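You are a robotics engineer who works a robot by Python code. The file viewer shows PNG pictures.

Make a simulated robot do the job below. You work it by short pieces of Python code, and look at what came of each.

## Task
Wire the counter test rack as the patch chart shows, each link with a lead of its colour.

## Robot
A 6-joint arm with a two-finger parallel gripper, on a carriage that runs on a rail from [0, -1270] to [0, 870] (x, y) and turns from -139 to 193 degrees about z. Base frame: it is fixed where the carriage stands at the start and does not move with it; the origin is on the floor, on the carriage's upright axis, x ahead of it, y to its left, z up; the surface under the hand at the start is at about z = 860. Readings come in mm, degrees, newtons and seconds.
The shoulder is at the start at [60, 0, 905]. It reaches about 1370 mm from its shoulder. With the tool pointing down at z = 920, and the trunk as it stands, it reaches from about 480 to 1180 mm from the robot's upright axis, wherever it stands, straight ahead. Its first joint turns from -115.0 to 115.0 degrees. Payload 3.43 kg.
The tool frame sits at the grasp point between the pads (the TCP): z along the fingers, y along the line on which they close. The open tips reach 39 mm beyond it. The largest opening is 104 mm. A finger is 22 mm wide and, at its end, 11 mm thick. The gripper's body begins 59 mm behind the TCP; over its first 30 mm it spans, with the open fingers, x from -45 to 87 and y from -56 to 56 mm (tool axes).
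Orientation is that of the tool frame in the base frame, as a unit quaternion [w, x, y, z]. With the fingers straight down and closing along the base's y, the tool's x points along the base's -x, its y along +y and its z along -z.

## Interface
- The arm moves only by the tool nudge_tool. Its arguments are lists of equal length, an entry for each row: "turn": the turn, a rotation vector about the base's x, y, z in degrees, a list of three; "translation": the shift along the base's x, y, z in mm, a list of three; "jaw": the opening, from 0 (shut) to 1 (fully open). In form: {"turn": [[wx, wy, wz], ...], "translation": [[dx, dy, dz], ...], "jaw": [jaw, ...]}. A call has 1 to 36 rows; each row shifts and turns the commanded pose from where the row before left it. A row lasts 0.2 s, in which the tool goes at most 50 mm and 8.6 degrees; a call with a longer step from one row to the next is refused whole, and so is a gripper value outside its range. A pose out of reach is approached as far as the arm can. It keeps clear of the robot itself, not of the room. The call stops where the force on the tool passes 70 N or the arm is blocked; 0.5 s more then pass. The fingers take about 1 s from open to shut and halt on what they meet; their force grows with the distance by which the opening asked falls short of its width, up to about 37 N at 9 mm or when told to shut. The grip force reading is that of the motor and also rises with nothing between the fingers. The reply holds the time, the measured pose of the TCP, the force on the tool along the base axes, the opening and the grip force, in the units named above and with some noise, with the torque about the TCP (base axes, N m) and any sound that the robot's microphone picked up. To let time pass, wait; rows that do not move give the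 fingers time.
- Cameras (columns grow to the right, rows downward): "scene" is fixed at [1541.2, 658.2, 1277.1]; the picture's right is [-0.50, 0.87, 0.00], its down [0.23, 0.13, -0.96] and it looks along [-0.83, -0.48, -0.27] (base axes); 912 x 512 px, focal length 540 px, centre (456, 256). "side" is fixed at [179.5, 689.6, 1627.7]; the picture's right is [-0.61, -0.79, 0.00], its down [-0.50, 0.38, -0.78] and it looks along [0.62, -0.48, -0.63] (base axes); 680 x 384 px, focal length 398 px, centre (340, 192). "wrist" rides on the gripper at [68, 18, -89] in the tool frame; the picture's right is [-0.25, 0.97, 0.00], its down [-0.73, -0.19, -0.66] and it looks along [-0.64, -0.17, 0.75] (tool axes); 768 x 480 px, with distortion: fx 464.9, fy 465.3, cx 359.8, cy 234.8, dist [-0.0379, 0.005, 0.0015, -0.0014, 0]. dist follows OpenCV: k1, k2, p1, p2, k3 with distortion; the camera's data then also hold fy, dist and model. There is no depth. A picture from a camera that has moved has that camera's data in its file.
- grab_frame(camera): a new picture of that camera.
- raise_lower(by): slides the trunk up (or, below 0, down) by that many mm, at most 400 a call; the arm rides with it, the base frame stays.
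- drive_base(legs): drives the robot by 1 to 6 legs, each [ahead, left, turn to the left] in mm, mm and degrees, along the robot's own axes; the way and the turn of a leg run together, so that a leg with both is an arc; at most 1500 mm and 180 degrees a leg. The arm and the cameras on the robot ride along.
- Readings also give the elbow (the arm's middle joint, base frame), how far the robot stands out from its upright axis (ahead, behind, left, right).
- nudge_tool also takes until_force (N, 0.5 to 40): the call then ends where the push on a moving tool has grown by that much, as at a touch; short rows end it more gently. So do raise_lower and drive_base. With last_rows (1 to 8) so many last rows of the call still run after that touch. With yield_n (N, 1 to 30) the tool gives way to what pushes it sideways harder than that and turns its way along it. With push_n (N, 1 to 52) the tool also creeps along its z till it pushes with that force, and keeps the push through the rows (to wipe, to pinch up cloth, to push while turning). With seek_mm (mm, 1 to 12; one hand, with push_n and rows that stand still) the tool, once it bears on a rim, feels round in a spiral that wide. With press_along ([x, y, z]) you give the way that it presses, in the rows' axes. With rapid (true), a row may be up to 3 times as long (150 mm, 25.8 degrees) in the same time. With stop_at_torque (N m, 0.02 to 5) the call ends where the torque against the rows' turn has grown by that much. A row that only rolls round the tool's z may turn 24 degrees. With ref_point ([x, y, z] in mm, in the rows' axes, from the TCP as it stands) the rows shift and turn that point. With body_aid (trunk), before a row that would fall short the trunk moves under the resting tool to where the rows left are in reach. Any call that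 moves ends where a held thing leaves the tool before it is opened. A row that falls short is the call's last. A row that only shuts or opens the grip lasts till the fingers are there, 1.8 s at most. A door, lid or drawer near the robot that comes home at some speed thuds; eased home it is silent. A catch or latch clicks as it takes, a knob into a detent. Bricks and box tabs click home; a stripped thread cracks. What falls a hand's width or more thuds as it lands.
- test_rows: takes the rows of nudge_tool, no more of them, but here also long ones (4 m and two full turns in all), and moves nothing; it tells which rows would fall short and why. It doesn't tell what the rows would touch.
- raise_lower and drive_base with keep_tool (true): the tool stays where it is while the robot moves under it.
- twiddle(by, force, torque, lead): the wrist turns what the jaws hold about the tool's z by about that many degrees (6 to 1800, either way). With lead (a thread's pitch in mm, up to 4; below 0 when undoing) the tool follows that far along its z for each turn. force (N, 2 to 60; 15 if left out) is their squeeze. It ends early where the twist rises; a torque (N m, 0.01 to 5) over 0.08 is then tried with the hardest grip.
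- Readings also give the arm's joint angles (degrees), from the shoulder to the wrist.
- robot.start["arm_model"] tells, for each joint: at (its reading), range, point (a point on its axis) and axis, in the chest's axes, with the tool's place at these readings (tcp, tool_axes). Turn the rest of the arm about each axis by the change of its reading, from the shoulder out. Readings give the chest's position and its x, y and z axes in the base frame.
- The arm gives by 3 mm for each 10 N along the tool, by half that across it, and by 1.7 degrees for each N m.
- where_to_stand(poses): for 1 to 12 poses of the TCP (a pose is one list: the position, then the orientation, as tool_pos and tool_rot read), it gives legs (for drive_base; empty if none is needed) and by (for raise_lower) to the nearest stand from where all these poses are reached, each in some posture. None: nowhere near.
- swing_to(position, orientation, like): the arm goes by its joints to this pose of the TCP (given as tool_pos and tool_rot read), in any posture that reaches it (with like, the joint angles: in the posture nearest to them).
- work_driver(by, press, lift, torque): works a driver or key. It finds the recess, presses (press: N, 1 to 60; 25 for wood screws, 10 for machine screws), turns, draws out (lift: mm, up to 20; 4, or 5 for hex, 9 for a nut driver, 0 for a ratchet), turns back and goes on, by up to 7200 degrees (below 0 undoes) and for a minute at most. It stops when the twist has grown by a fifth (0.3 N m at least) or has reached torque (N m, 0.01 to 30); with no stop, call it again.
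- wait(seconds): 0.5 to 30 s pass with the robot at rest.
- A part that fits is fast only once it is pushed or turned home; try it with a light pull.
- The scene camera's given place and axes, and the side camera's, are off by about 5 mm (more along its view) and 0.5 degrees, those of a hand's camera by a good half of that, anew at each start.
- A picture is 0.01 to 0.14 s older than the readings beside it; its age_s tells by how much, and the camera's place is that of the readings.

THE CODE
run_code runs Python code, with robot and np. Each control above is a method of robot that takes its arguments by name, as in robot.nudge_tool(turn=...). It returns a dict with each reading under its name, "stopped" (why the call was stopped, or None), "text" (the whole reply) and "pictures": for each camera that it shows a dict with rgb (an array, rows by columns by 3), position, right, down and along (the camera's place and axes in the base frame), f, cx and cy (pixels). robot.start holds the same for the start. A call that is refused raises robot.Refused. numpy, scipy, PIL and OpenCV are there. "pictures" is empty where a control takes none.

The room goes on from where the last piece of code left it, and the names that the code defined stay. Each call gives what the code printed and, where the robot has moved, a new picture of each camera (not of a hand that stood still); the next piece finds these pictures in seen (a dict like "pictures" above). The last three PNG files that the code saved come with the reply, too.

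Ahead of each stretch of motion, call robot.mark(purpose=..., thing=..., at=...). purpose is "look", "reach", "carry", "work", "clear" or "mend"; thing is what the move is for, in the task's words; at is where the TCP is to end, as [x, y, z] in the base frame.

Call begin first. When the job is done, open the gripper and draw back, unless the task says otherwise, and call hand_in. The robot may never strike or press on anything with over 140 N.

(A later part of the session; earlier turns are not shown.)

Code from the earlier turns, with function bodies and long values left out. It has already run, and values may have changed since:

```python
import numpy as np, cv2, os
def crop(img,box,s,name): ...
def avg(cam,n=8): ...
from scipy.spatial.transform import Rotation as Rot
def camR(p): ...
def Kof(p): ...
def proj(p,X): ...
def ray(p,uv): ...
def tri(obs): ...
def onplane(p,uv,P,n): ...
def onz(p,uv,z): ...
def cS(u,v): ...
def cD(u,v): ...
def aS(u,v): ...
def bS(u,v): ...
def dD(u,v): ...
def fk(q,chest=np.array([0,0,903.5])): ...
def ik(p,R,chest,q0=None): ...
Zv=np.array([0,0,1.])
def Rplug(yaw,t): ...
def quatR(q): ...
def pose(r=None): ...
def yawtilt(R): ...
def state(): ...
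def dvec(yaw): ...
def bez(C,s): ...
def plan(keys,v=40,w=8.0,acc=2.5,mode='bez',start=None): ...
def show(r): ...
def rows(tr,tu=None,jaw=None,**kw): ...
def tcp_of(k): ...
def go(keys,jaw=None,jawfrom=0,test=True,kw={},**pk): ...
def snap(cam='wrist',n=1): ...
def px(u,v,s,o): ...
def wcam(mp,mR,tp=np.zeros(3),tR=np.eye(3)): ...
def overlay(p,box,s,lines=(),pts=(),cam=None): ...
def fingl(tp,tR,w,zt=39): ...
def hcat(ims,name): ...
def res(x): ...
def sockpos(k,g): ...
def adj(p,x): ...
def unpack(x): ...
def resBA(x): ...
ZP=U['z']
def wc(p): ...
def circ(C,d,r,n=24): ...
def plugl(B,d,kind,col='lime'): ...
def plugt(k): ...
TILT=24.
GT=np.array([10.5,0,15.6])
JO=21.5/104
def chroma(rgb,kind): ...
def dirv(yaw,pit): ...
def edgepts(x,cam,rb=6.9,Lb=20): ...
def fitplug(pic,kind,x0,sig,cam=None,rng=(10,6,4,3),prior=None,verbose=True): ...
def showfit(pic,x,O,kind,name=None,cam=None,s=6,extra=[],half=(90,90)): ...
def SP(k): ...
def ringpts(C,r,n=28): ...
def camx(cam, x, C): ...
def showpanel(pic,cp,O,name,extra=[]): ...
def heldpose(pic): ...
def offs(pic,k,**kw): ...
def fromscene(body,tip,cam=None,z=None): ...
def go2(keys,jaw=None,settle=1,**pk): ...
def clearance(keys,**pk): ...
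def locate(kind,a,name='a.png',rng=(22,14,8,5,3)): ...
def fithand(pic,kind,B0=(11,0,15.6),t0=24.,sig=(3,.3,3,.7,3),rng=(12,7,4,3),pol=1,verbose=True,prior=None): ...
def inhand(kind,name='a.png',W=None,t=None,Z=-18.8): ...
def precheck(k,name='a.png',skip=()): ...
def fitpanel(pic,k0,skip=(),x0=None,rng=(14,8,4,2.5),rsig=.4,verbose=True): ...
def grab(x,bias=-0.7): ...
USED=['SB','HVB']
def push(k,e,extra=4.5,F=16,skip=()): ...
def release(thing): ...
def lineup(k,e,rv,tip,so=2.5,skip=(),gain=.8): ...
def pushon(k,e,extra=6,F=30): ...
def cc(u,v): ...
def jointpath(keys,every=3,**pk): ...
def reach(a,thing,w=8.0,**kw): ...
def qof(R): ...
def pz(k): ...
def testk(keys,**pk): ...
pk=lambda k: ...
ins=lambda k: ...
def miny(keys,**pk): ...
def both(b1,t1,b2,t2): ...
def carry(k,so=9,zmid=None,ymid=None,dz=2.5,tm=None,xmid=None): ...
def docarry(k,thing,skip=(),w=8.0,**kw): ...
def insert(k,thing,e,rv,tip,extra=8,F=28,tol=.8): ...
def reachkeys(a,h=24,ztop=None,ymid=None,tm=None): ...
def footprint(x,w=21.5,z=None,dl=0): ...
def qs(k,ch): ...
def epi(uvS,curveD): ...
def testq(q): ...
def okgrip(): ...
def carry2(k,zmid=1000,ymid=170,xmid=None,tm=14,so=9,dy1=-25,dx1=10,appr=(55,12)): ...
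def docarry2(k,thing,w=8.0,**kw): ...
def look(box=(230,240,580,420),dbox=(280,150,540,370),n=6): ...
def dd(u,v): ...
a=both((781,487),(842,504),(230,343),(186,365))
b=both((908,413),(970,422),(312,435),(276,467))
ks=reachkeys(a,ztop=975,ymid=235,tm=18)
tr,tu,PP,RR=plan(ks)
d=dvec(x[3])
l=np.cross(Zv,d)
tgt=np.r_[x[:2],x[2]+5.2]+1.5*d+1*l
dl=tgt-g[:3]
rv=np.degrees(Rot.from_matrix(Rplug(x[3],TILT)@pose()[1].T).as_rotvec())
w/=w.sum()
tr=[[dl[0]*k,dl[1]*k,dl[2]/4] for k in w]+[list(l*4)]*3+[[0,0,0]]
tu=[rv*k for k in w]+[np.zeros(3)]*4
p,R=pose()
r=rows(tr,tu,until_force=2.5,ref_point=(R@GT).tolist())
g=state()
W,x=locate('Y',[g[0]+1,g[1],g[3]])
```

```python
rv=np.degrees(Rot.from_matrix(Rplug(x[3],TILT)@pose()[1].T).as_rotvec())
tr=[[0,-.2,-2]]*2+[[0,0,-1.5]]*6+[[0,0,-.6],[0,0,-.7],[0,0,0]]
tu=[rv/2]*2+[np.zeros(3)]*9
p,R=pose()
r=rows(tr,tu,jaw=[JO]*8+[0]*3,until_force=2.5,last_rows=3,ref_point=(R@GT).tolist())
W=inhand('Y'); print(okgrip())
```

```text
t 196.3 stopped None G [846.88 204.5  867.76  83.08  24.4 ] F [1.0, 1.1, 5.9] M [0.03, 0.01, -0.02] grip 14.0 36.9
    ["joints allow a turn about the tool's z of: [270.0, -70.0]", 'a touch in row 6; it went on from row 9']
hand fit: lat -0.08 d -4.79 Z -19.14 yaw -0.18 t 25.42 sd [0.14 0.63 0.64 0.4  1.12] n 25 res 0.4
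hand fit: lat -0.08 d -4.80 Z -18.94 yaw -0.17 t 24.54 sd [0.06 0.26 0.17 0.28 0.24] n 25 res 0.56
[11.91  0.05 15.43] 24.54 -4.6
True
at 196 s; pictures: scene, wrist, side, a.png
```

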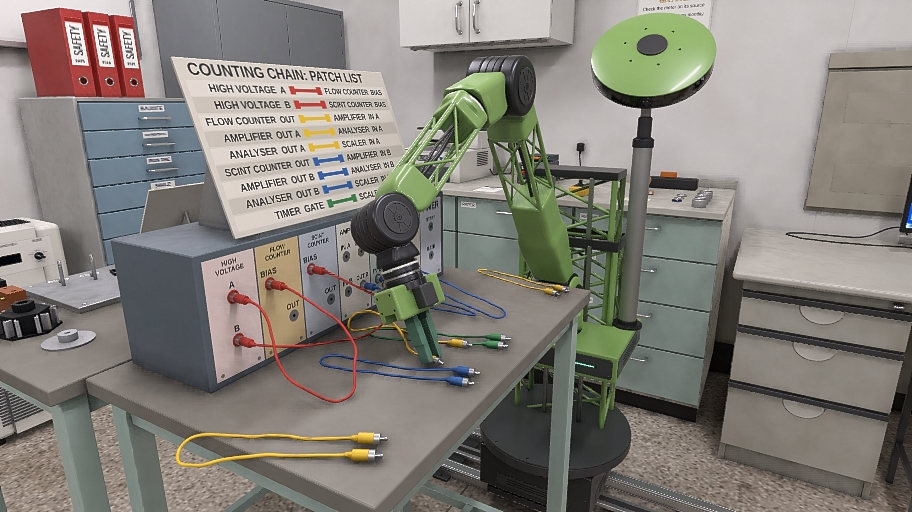

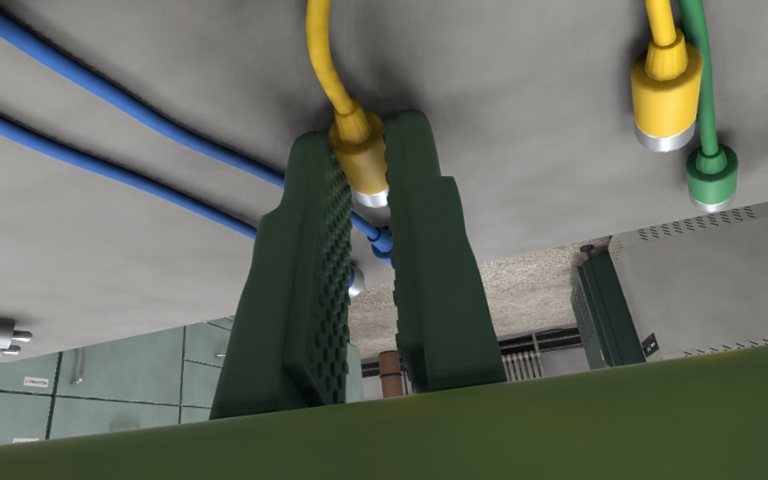

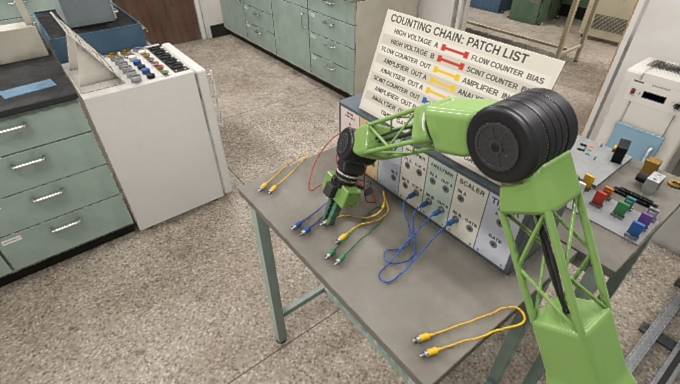

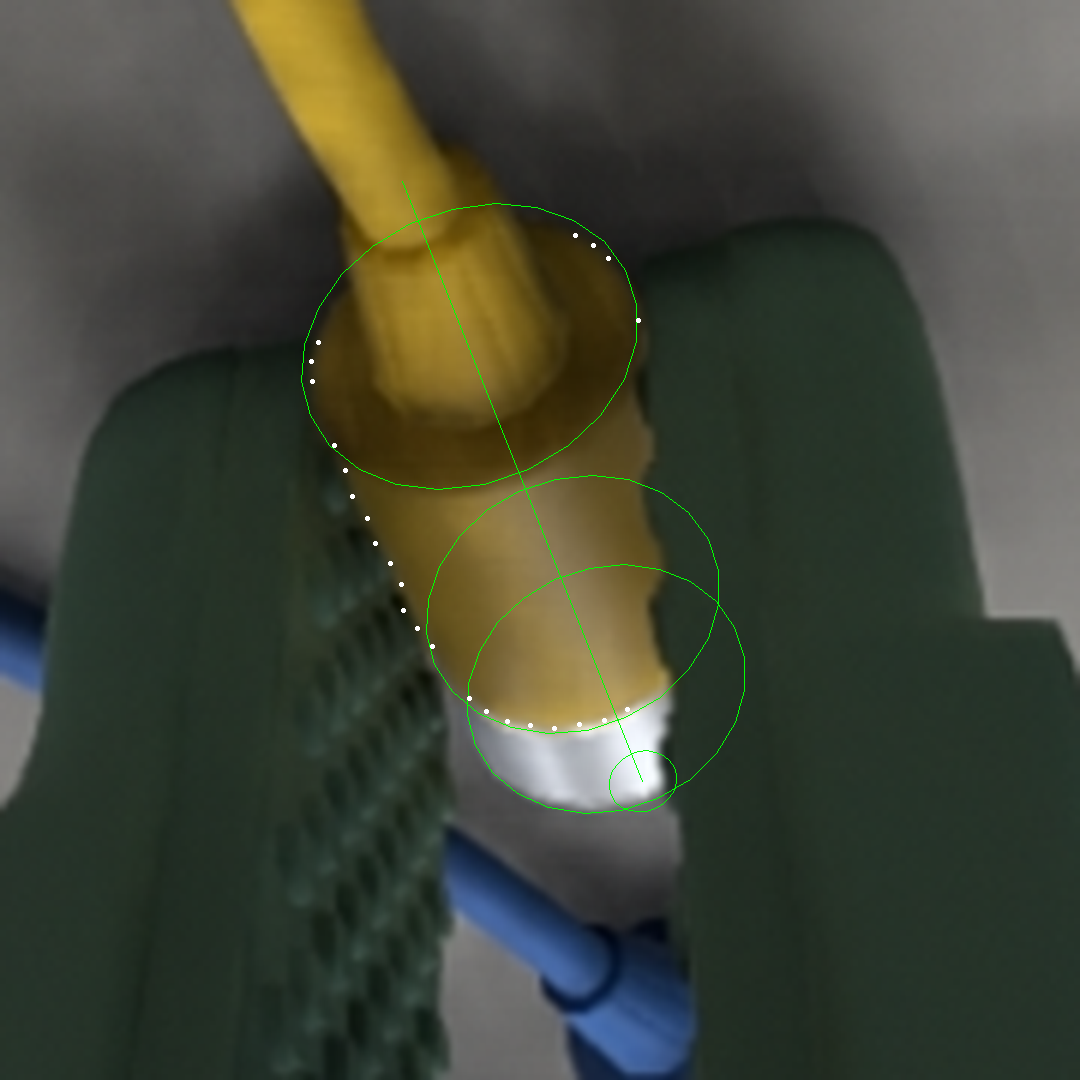

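```python
ks=carry2('NIA',zmid=1020,ymid=190,dy1=40,dx1=0,xmid=760); print(np.round(ks,1)); print(miny(ks)); print(testk(ks))
tr,tu,PP,RR=plan(ks)
for p_,R_ in list(zip(PP,RR.as_matrix()))[::2]:
    print((p_+R_@GT).round(0),(p_+R_@[68,18,-89]).round(0),np.round(yawtilt(R_),0))
```

```text
[[ 846.9  244.5  981.9   74.4   24.4]
 [ 760.   190.  1040.    -3.5   14. ]
 [ 689.6   85.8 1008.8  -90.    24.5]
 [ 689.6   30.8  996.8  -90.    24.5]]
[ 44.91  47.57  55.26  63.82  69.58  74.35  78.64  82.64  86.41  89.93  93.2   96.14  98.71 100.82 102.4   96.95  90.94  85.5   80.5   75.77  68.51  59.13
  46.78  31.15  15.12   7.71]
every row is in reach
[847. 204. 868.] [817. 112. 939.] [83. 24.]
[845. 213. 898.] [808. 123. 970.] [79. 24.]
[831. 216. 942.] [ 772.  140. 1015.] [63. 23.]
[816. 210. 966.] [ 740.  154. 1041.] [48. 22.]
[801. 200. 982.] [ 714.  167. 1058.] [32. 21.]
[786. 188. 993.] [ 694.  180. 1071.] [16. 21.]
[ 771.  175. 1002.] [ 680.  191. 1079.] [ 1. 21.]
[ 757.  159. 1007.] [ 673.  200. 1085.] [-15.  21.]
[ 742.  142. 1010.] [ 673.  204. 1087.] [-30.  21.]
[ 728.  123. 1011.] [ 677.  201. 1088.] [-46.  21.]
[ 714.  101. 1010.] [ 686.  191. 1085.] [-62.  22.]
[ 700.   74. 1006.] [ 697.  170. 1079.] [-77.  23.]
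[690.  38. 998.] [ 707.  134. 1070.] [-89.  24.]
at 196 s; pictures: scene, wrist, side
```

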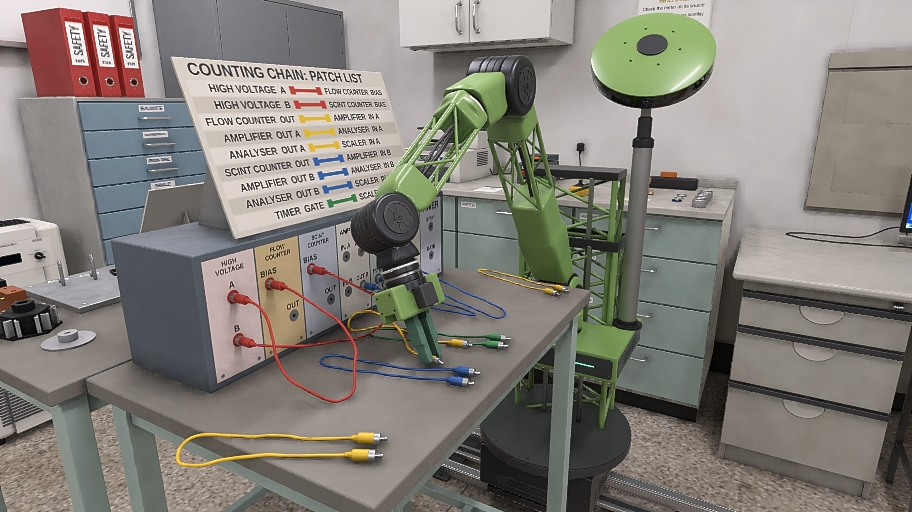

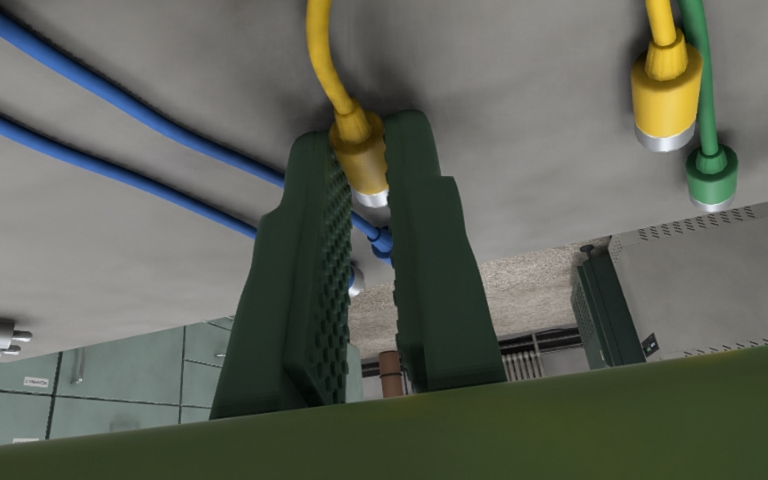

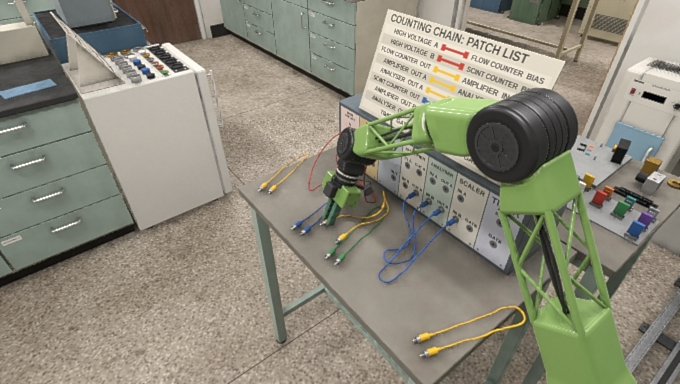

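```python
S=snap('scene',8); D=snap('side',8)
hcat([overlay(S,(310,255,450,375),7),overlay(D,(315,150,405,235),9.88)],'a.png')
```

```text
at 196 s; pictures: a.png
```

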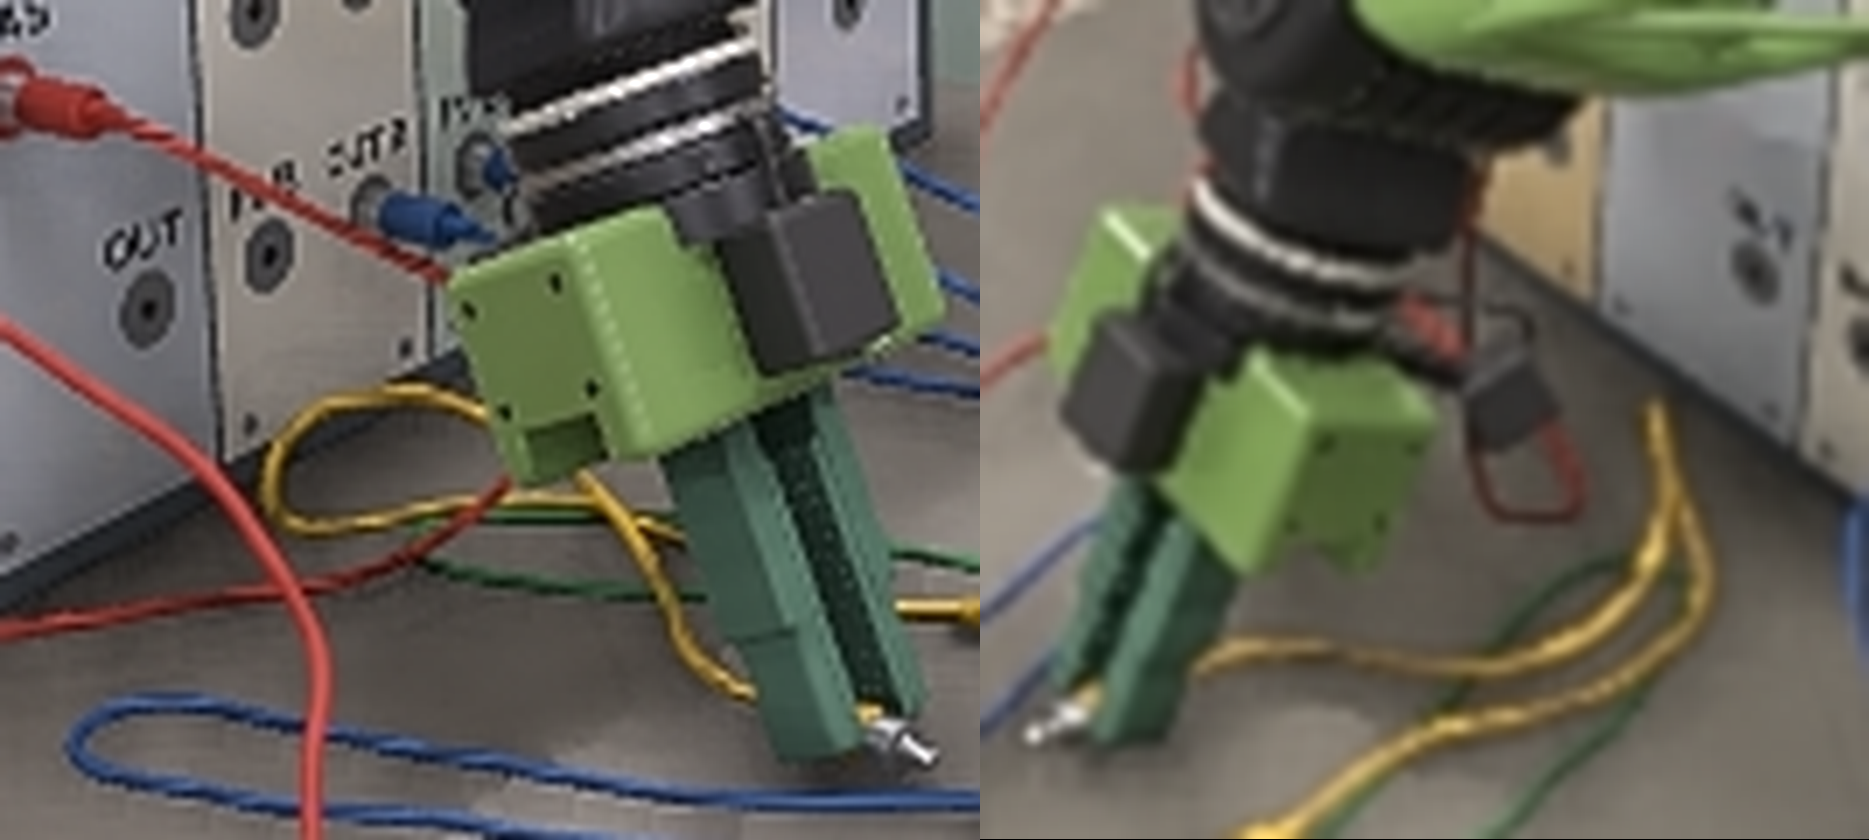

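```python
W,e,rv,tip=docarry2('NIA','yellow lead, first plug',zmid=1020,ymid=190,dy1=45,dx1=-5,xmid=760)
```

```text
[ 45.  48.  56.  66.  72.  76.  81.  85.  88.  92.  95.  98. 100. 102. 103.  98.  92.  86.  81.  76.  69.  59.  47.  31.  15.   8.]
25 rows; test: every row is in reach
t 201.9 stopped None G [687.17  30.35 996.78 -89.76  24.  ] F [0.0, -0.2, 0.2] M [-0.01, -0.03, 0.04] grip 14.0 36.9
    ['mean force: [0.28, 0.2, -0.57]', "joints allow a turn about the tool's z of: [70.0, -270.0]"]
cmd [689.61  30.76 996.77 -90.    24.54]
panel [-0.81  0.95  1.24  0.19 -0.02 -0.05] sd [0.03 0.04 0.03] AIA:28/0.14 AOA:28/0.19 AIB:10/0.13 NIA:7/0.24 NOA:12/0.25 CIA:28/0.13 CG:28/0.13 s4-:5/0.12 s5-:14/0.13 s5+:14/0.11 s6+:14/0.11
tip to socket [ 1.48 -7.64 -0.93] turn [-0.34  0.   -0.29]
cam in tool [ 66.88  19.86 -87.82]
at 203 s; pictures: scene, wrist, side, a.png, b.png
```

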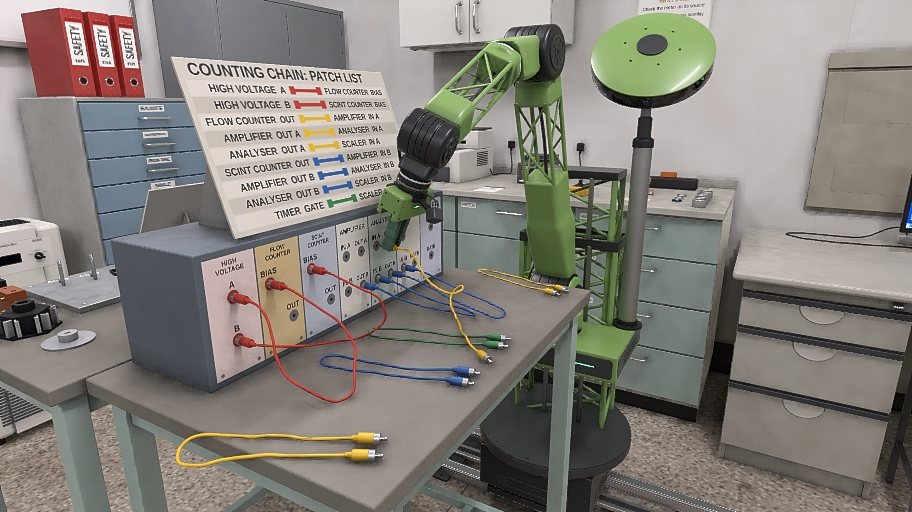

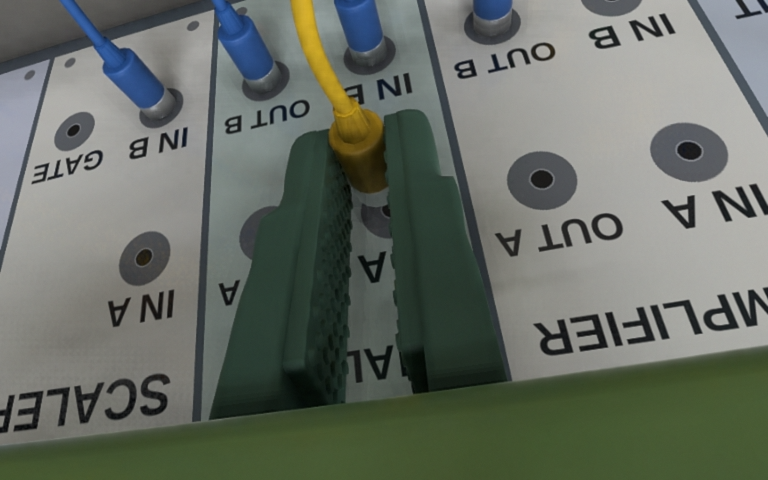

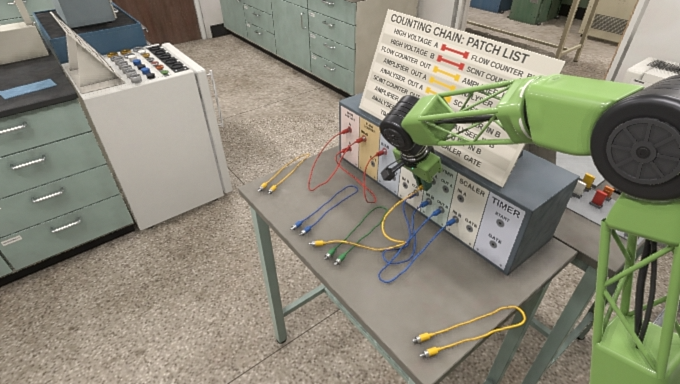

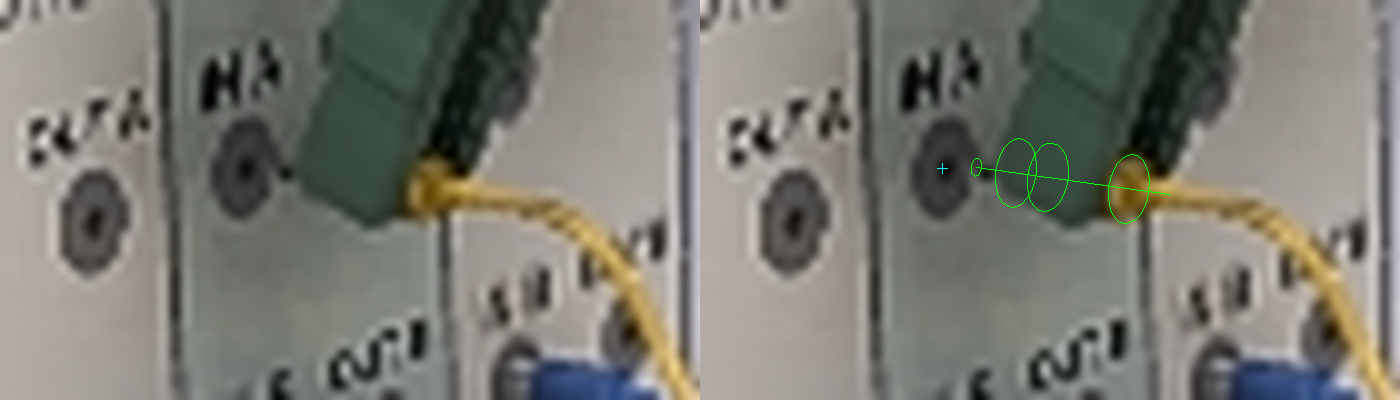

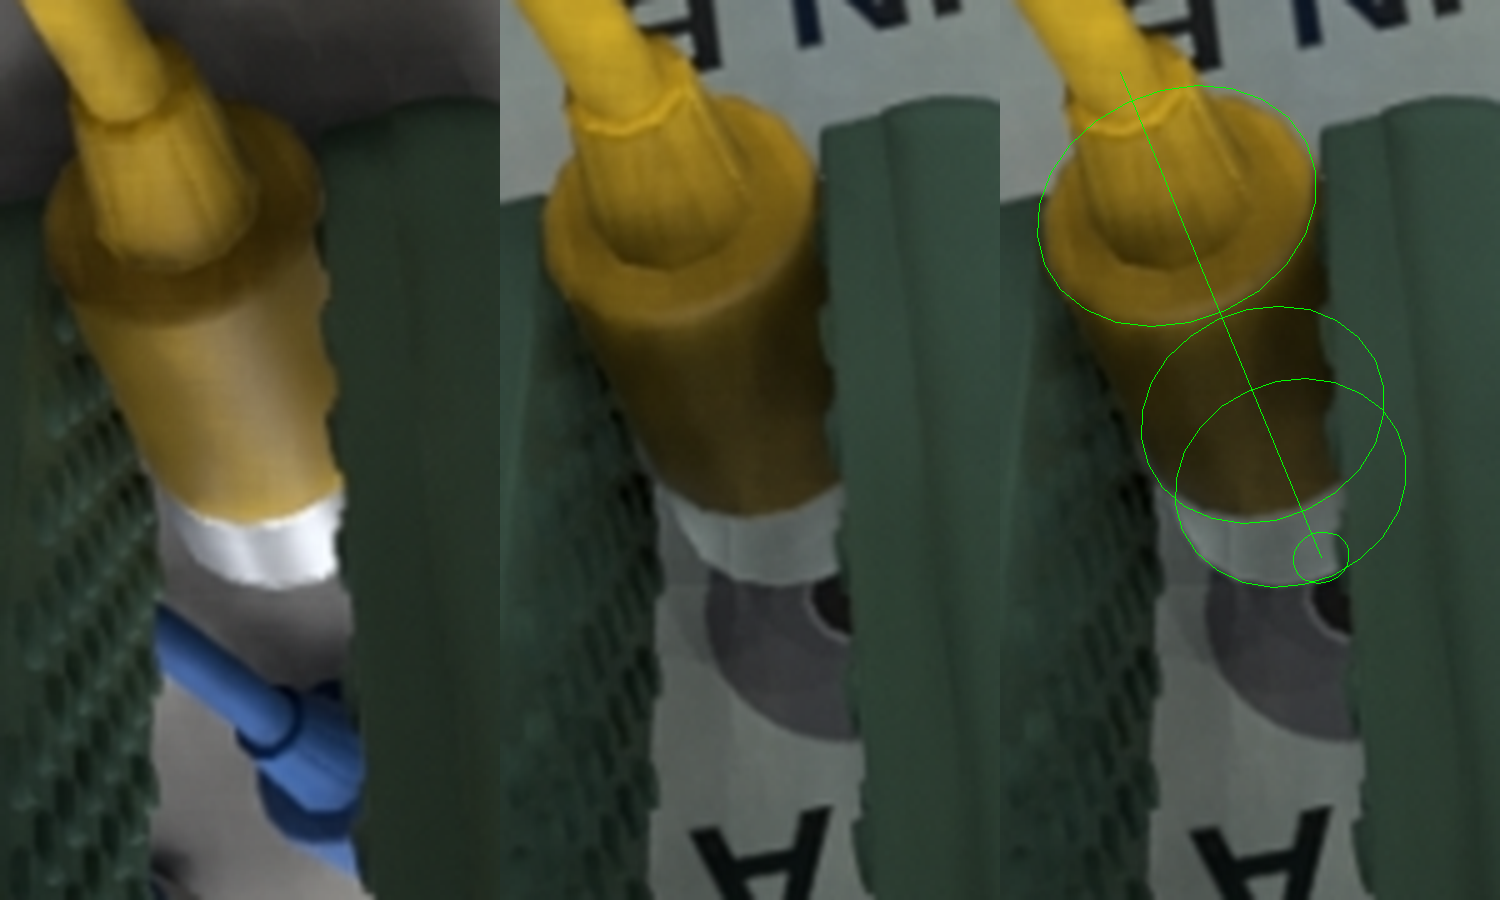

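```python
W,e,rv,tip=insert('NIA','yellow lead, first plug',e,rv,tip,extra=5,F=26)
```

```text
t 203.4 stopped None G [690.06  27.65 995.28 -89.68  23.99] F [0.3, 0.4, -0.4] M [-0.03, 0.0, 0.0] grip 14.0 36.9
    ['mean force: [-0.19, 0.33, -0.61]', "joints allow a turn about the tool's z of: [70.0, -270.0]"]
panel [ 0.09  1.51  0.93  0.14 -0.01 -0.03] sd [0.03 0.04 0.03] AIA:28/0.24 AOA:28/0.24 AIB:8/0.00 NIA:8/0.31 NOA:15/0.13 CIA:28/0.12 CG:28/0.12 s4-:5/0.13 s5-:14/0.13 s5+:14/0.12 s6+:14/0.12
tip to socket [-0.56 -4.39  0.28] turn [-0.41  0.   -0.34]
   asked [ 1.19 -4.14 -0.74] got [ 2.04 -3.25 -1.2 ]
t 205.9 stopped None G [689.22  12.43 996.51 -89.98  23.43] F [-2.9, 18.0, -0.1] M [0.36, 0.06, -0.09] grip 13.9 37.2
    ["joints allow a turn about the tool's z of: [70.0, -270.0]", 'heard: snap']
panel [-0.45  0.54  1.98  0.05 -0.03 -0.13] sd [0.03 0.03 0.03] AIA:28/0.13 AOA:28/0.12 NOA:22/0.12 CIA:28/0.12 CG:28/0.14 s5-:14/0.11
tip to socket [-0.08  9.85  0.44] turn [-1.06  0.   -0.15]
overshoot 5.14705062309142
at 206 s; pictures: scene, wrist, side, b.png
```

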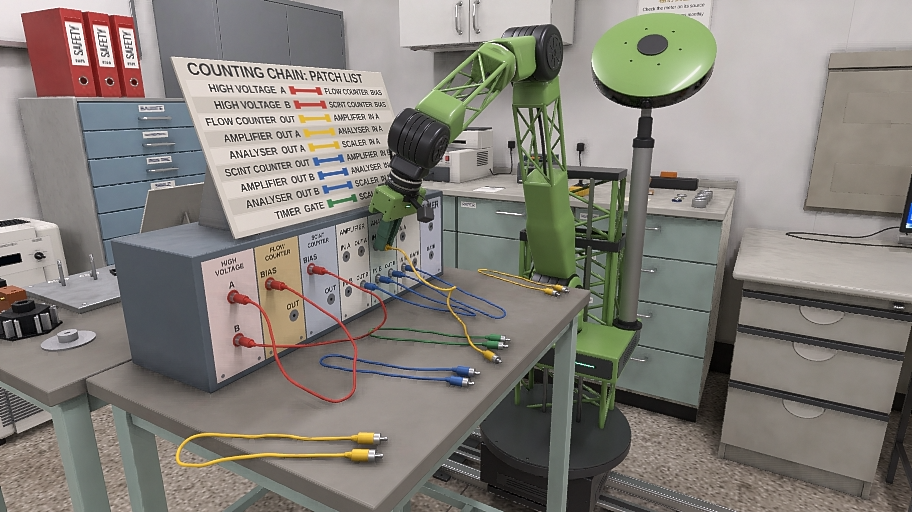

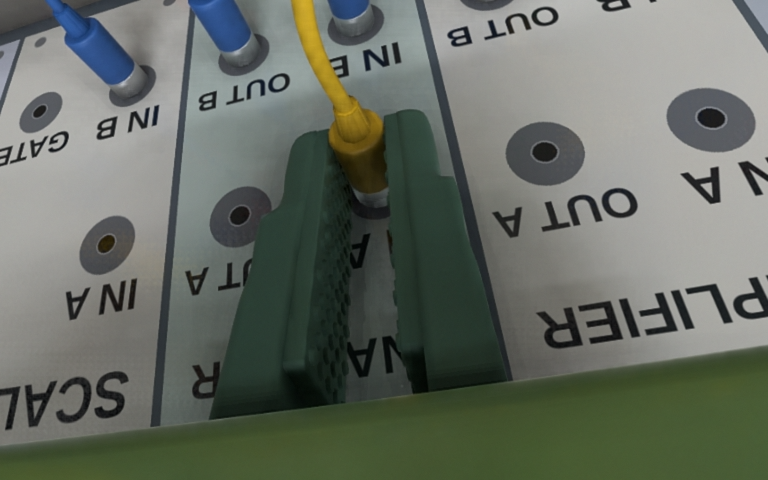

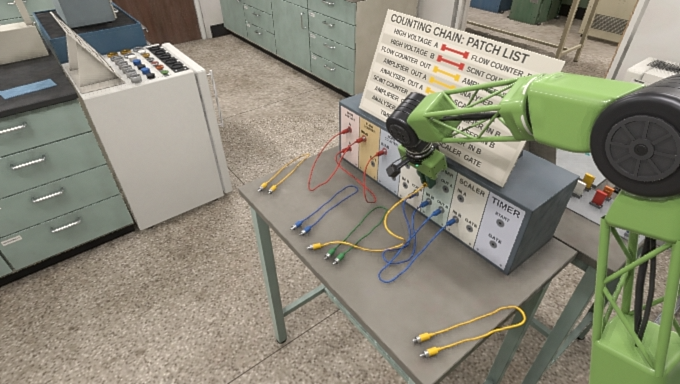

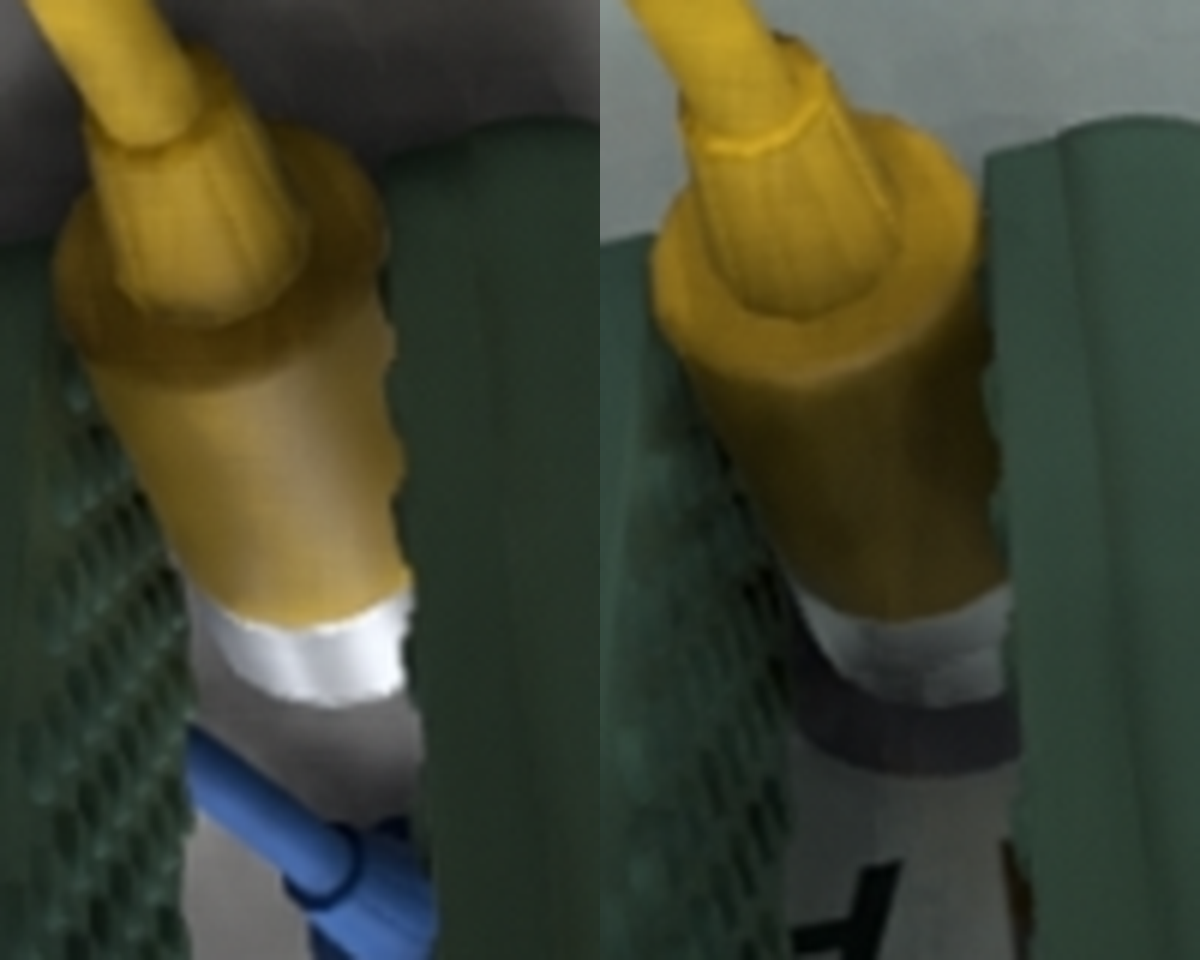

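```python
USED.append('NIA'); r=release('yellow lead, first plug'); S,D=look()
```

```text
t 206.8 stopped None G [690.01  11.12 996.77 -89.84  24.08] F [0.1, 0.0, -0.4] M [0.0, 0.0, 0.0] grip 21.3 0.0
    ["joints allow a turn about the tool's z of: [70.0, -270.0]"]
at 207 s; pictures: scene, wrist, side, c.png, d.png
```

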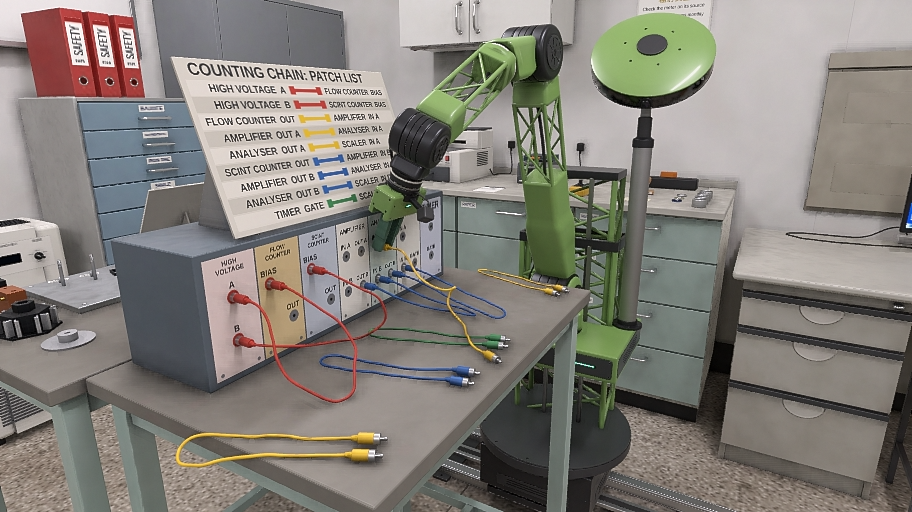

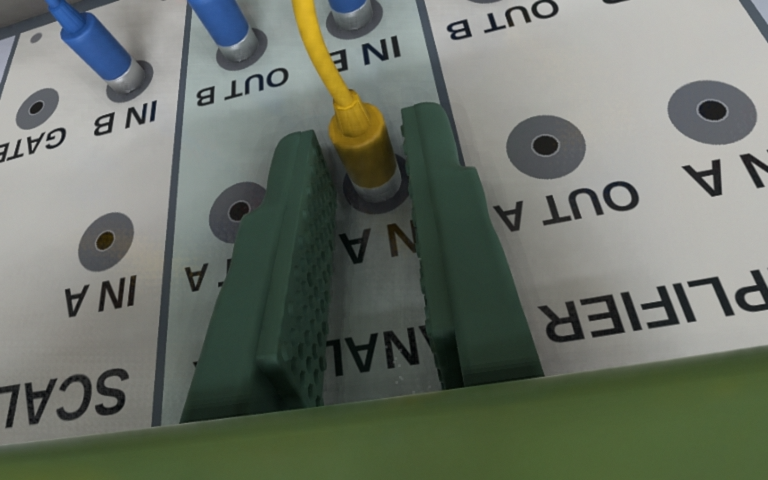

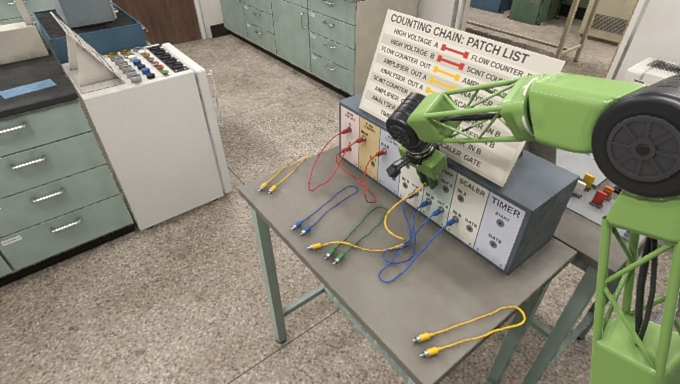

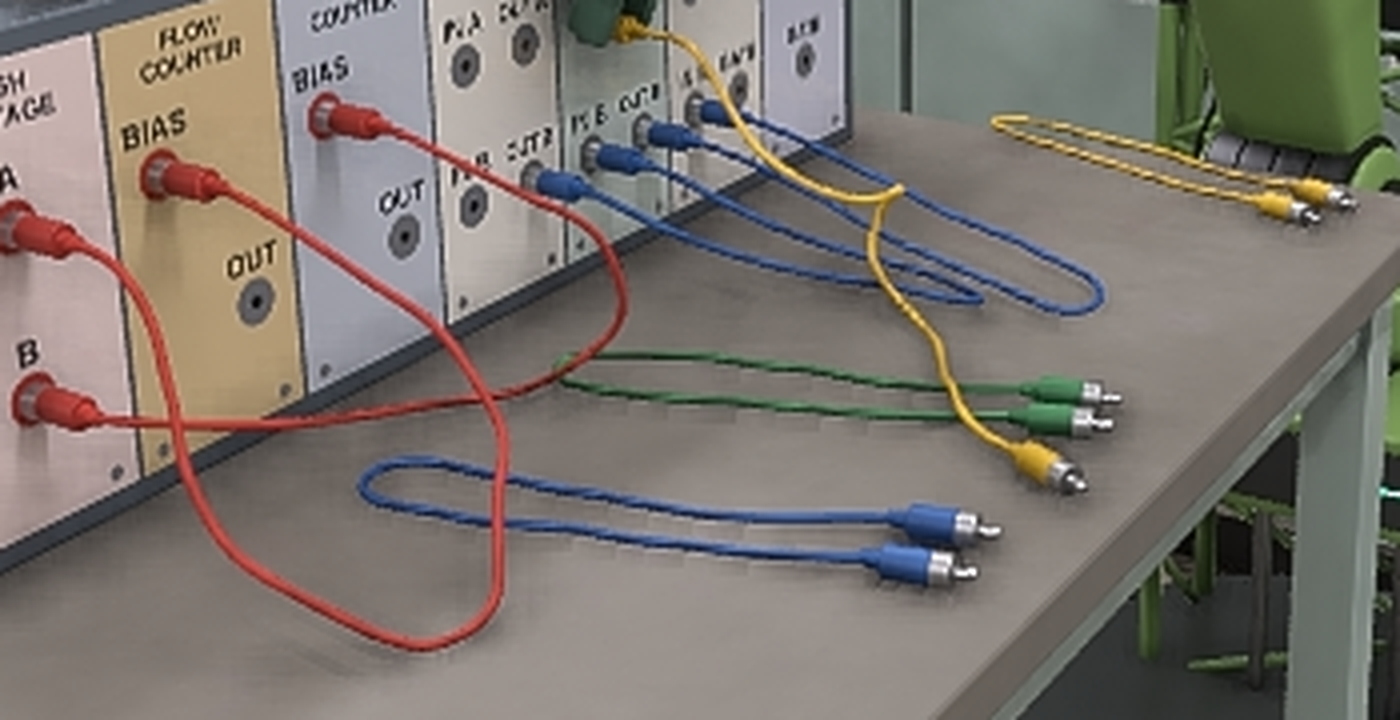

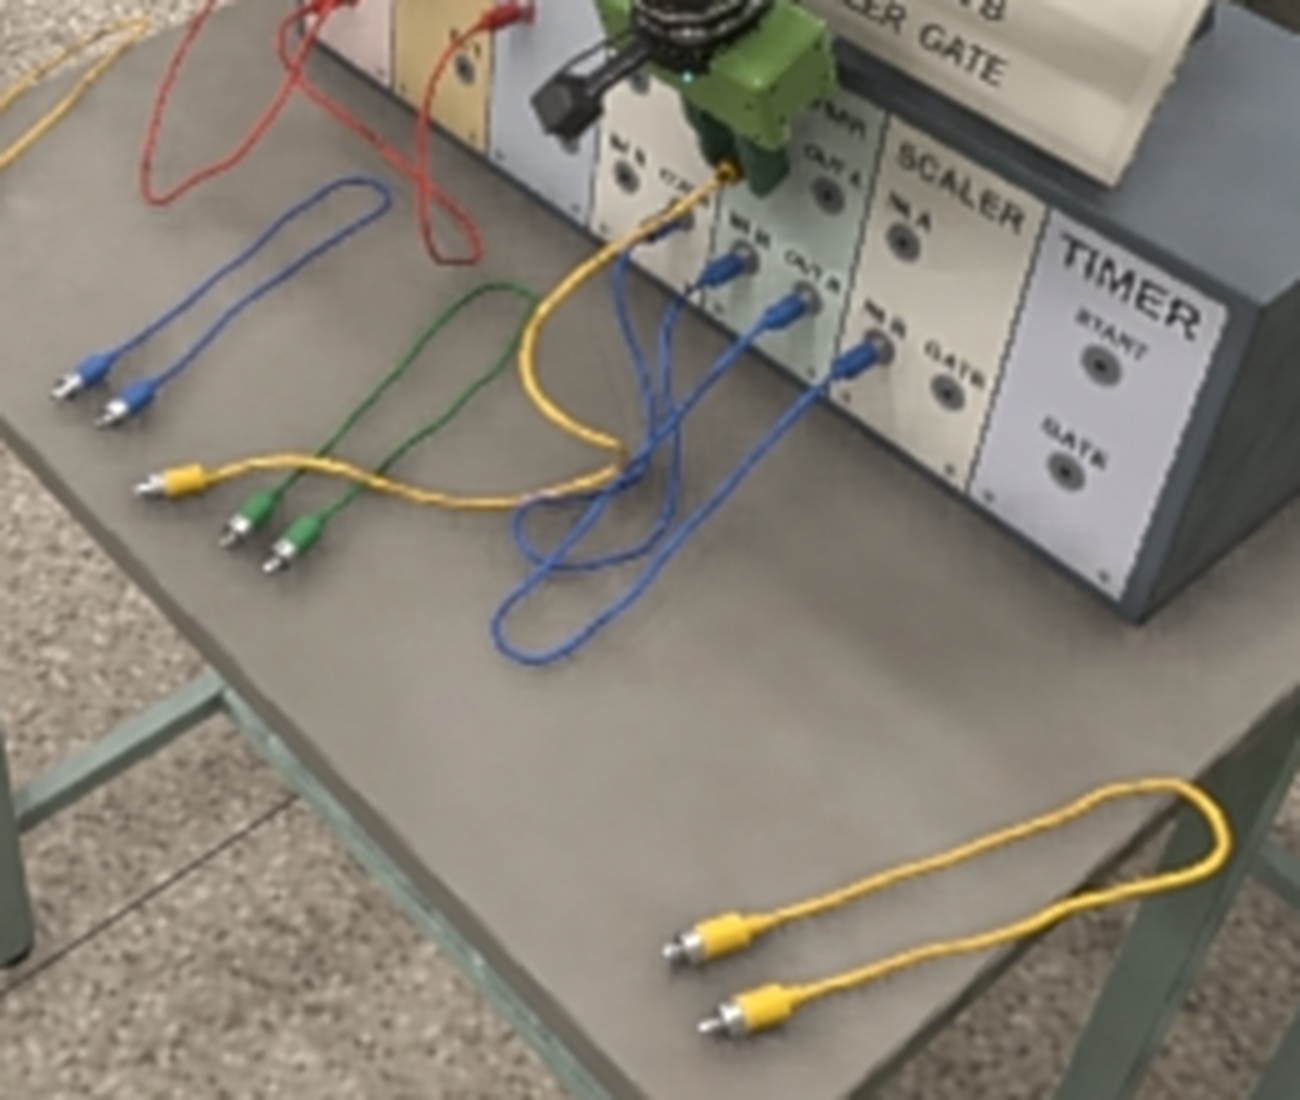

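```python
a=both((1035,462),(1083,488),(183,480),(137,490)); print(a)
ks=reachkeys(a,ztop=1030,tm=14); print(np.round(ks,0)); print(miny(ks).round(0)); print(testk(ks))
```

```text
[785.13 283.31  67.3 ] [786.   286.83  68.55] z 865.9 [0.89, 0.56]
[785.57 285.07  68.11]
[[ 690.   31. 1052.  -90.   24.]
 [ 690.  141. 1055.  -74.   14.]
 [ 760.  290. 1040.   37.   14.]
 [ 780.  271.  950.   68.   24.]
 [ 784.  280.  890.   68.   24.]]
[-12.  -9.   6.  33.  50.  65.  79.  90. 100. 110. 120. 130. 135. 138. 140. 141. 142. 142. 141. 139. 137. 133. 129. 127. 128.]
every row is in reach
at 207 s; pictures: scene, wrist, side
```

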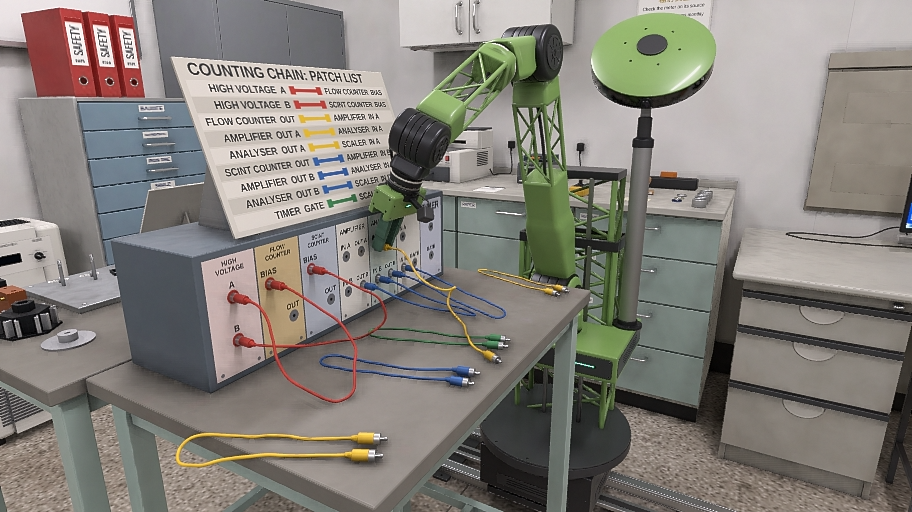

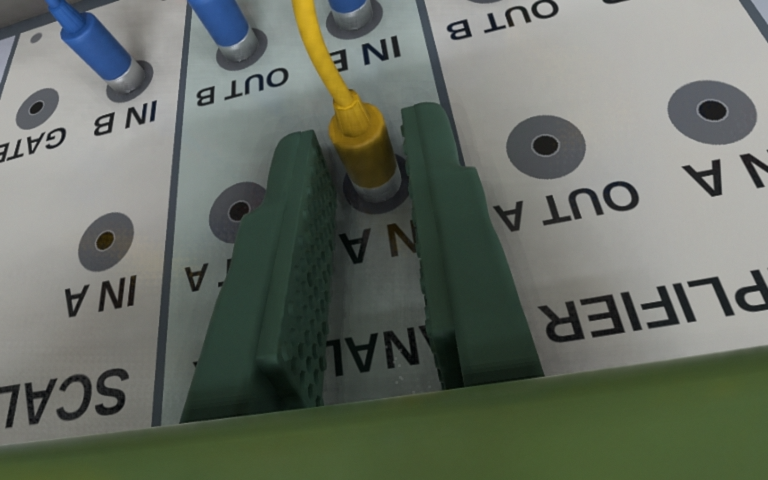

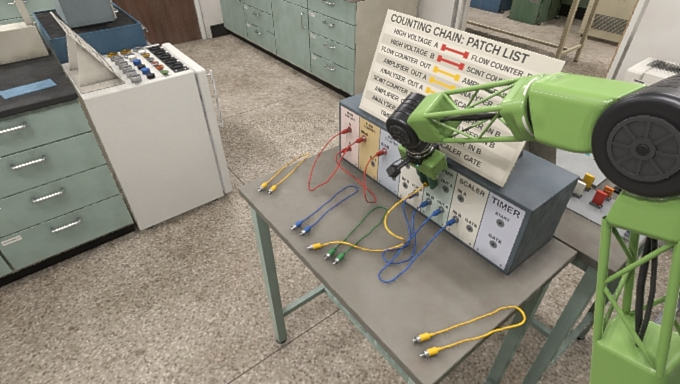

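```python
r=reach(a,'yellow lead, second plug',ztop=1030,tm=14)
W,x=locate('Y',a)
overlay(W,(250,0,520,260),4,footprint(x),cam=wc(W)).save('b.png')
```

```text
24 rows; test: every row is in reach
t 212.2 stopped None G [782.59 282.03 889.38  67.91  23.95] F [0.7, -0.1, -0.3] M [-0.02, 0.0, 0.0] grip 21.3 0.1
    ["joints allow a turn about the tool's z of: [250.0, -80.0]"]
cmd [783.7  280.43 889.85  68.11  24.  ]
fit [785.83 285.05 867.44  67.23   1.12] sd [0.23 0.38 0.38 0.26 0.34] n 52 of 52 med res 0.23
at 212 s; pictures: scene, wrist, side, a.png, b.png
```

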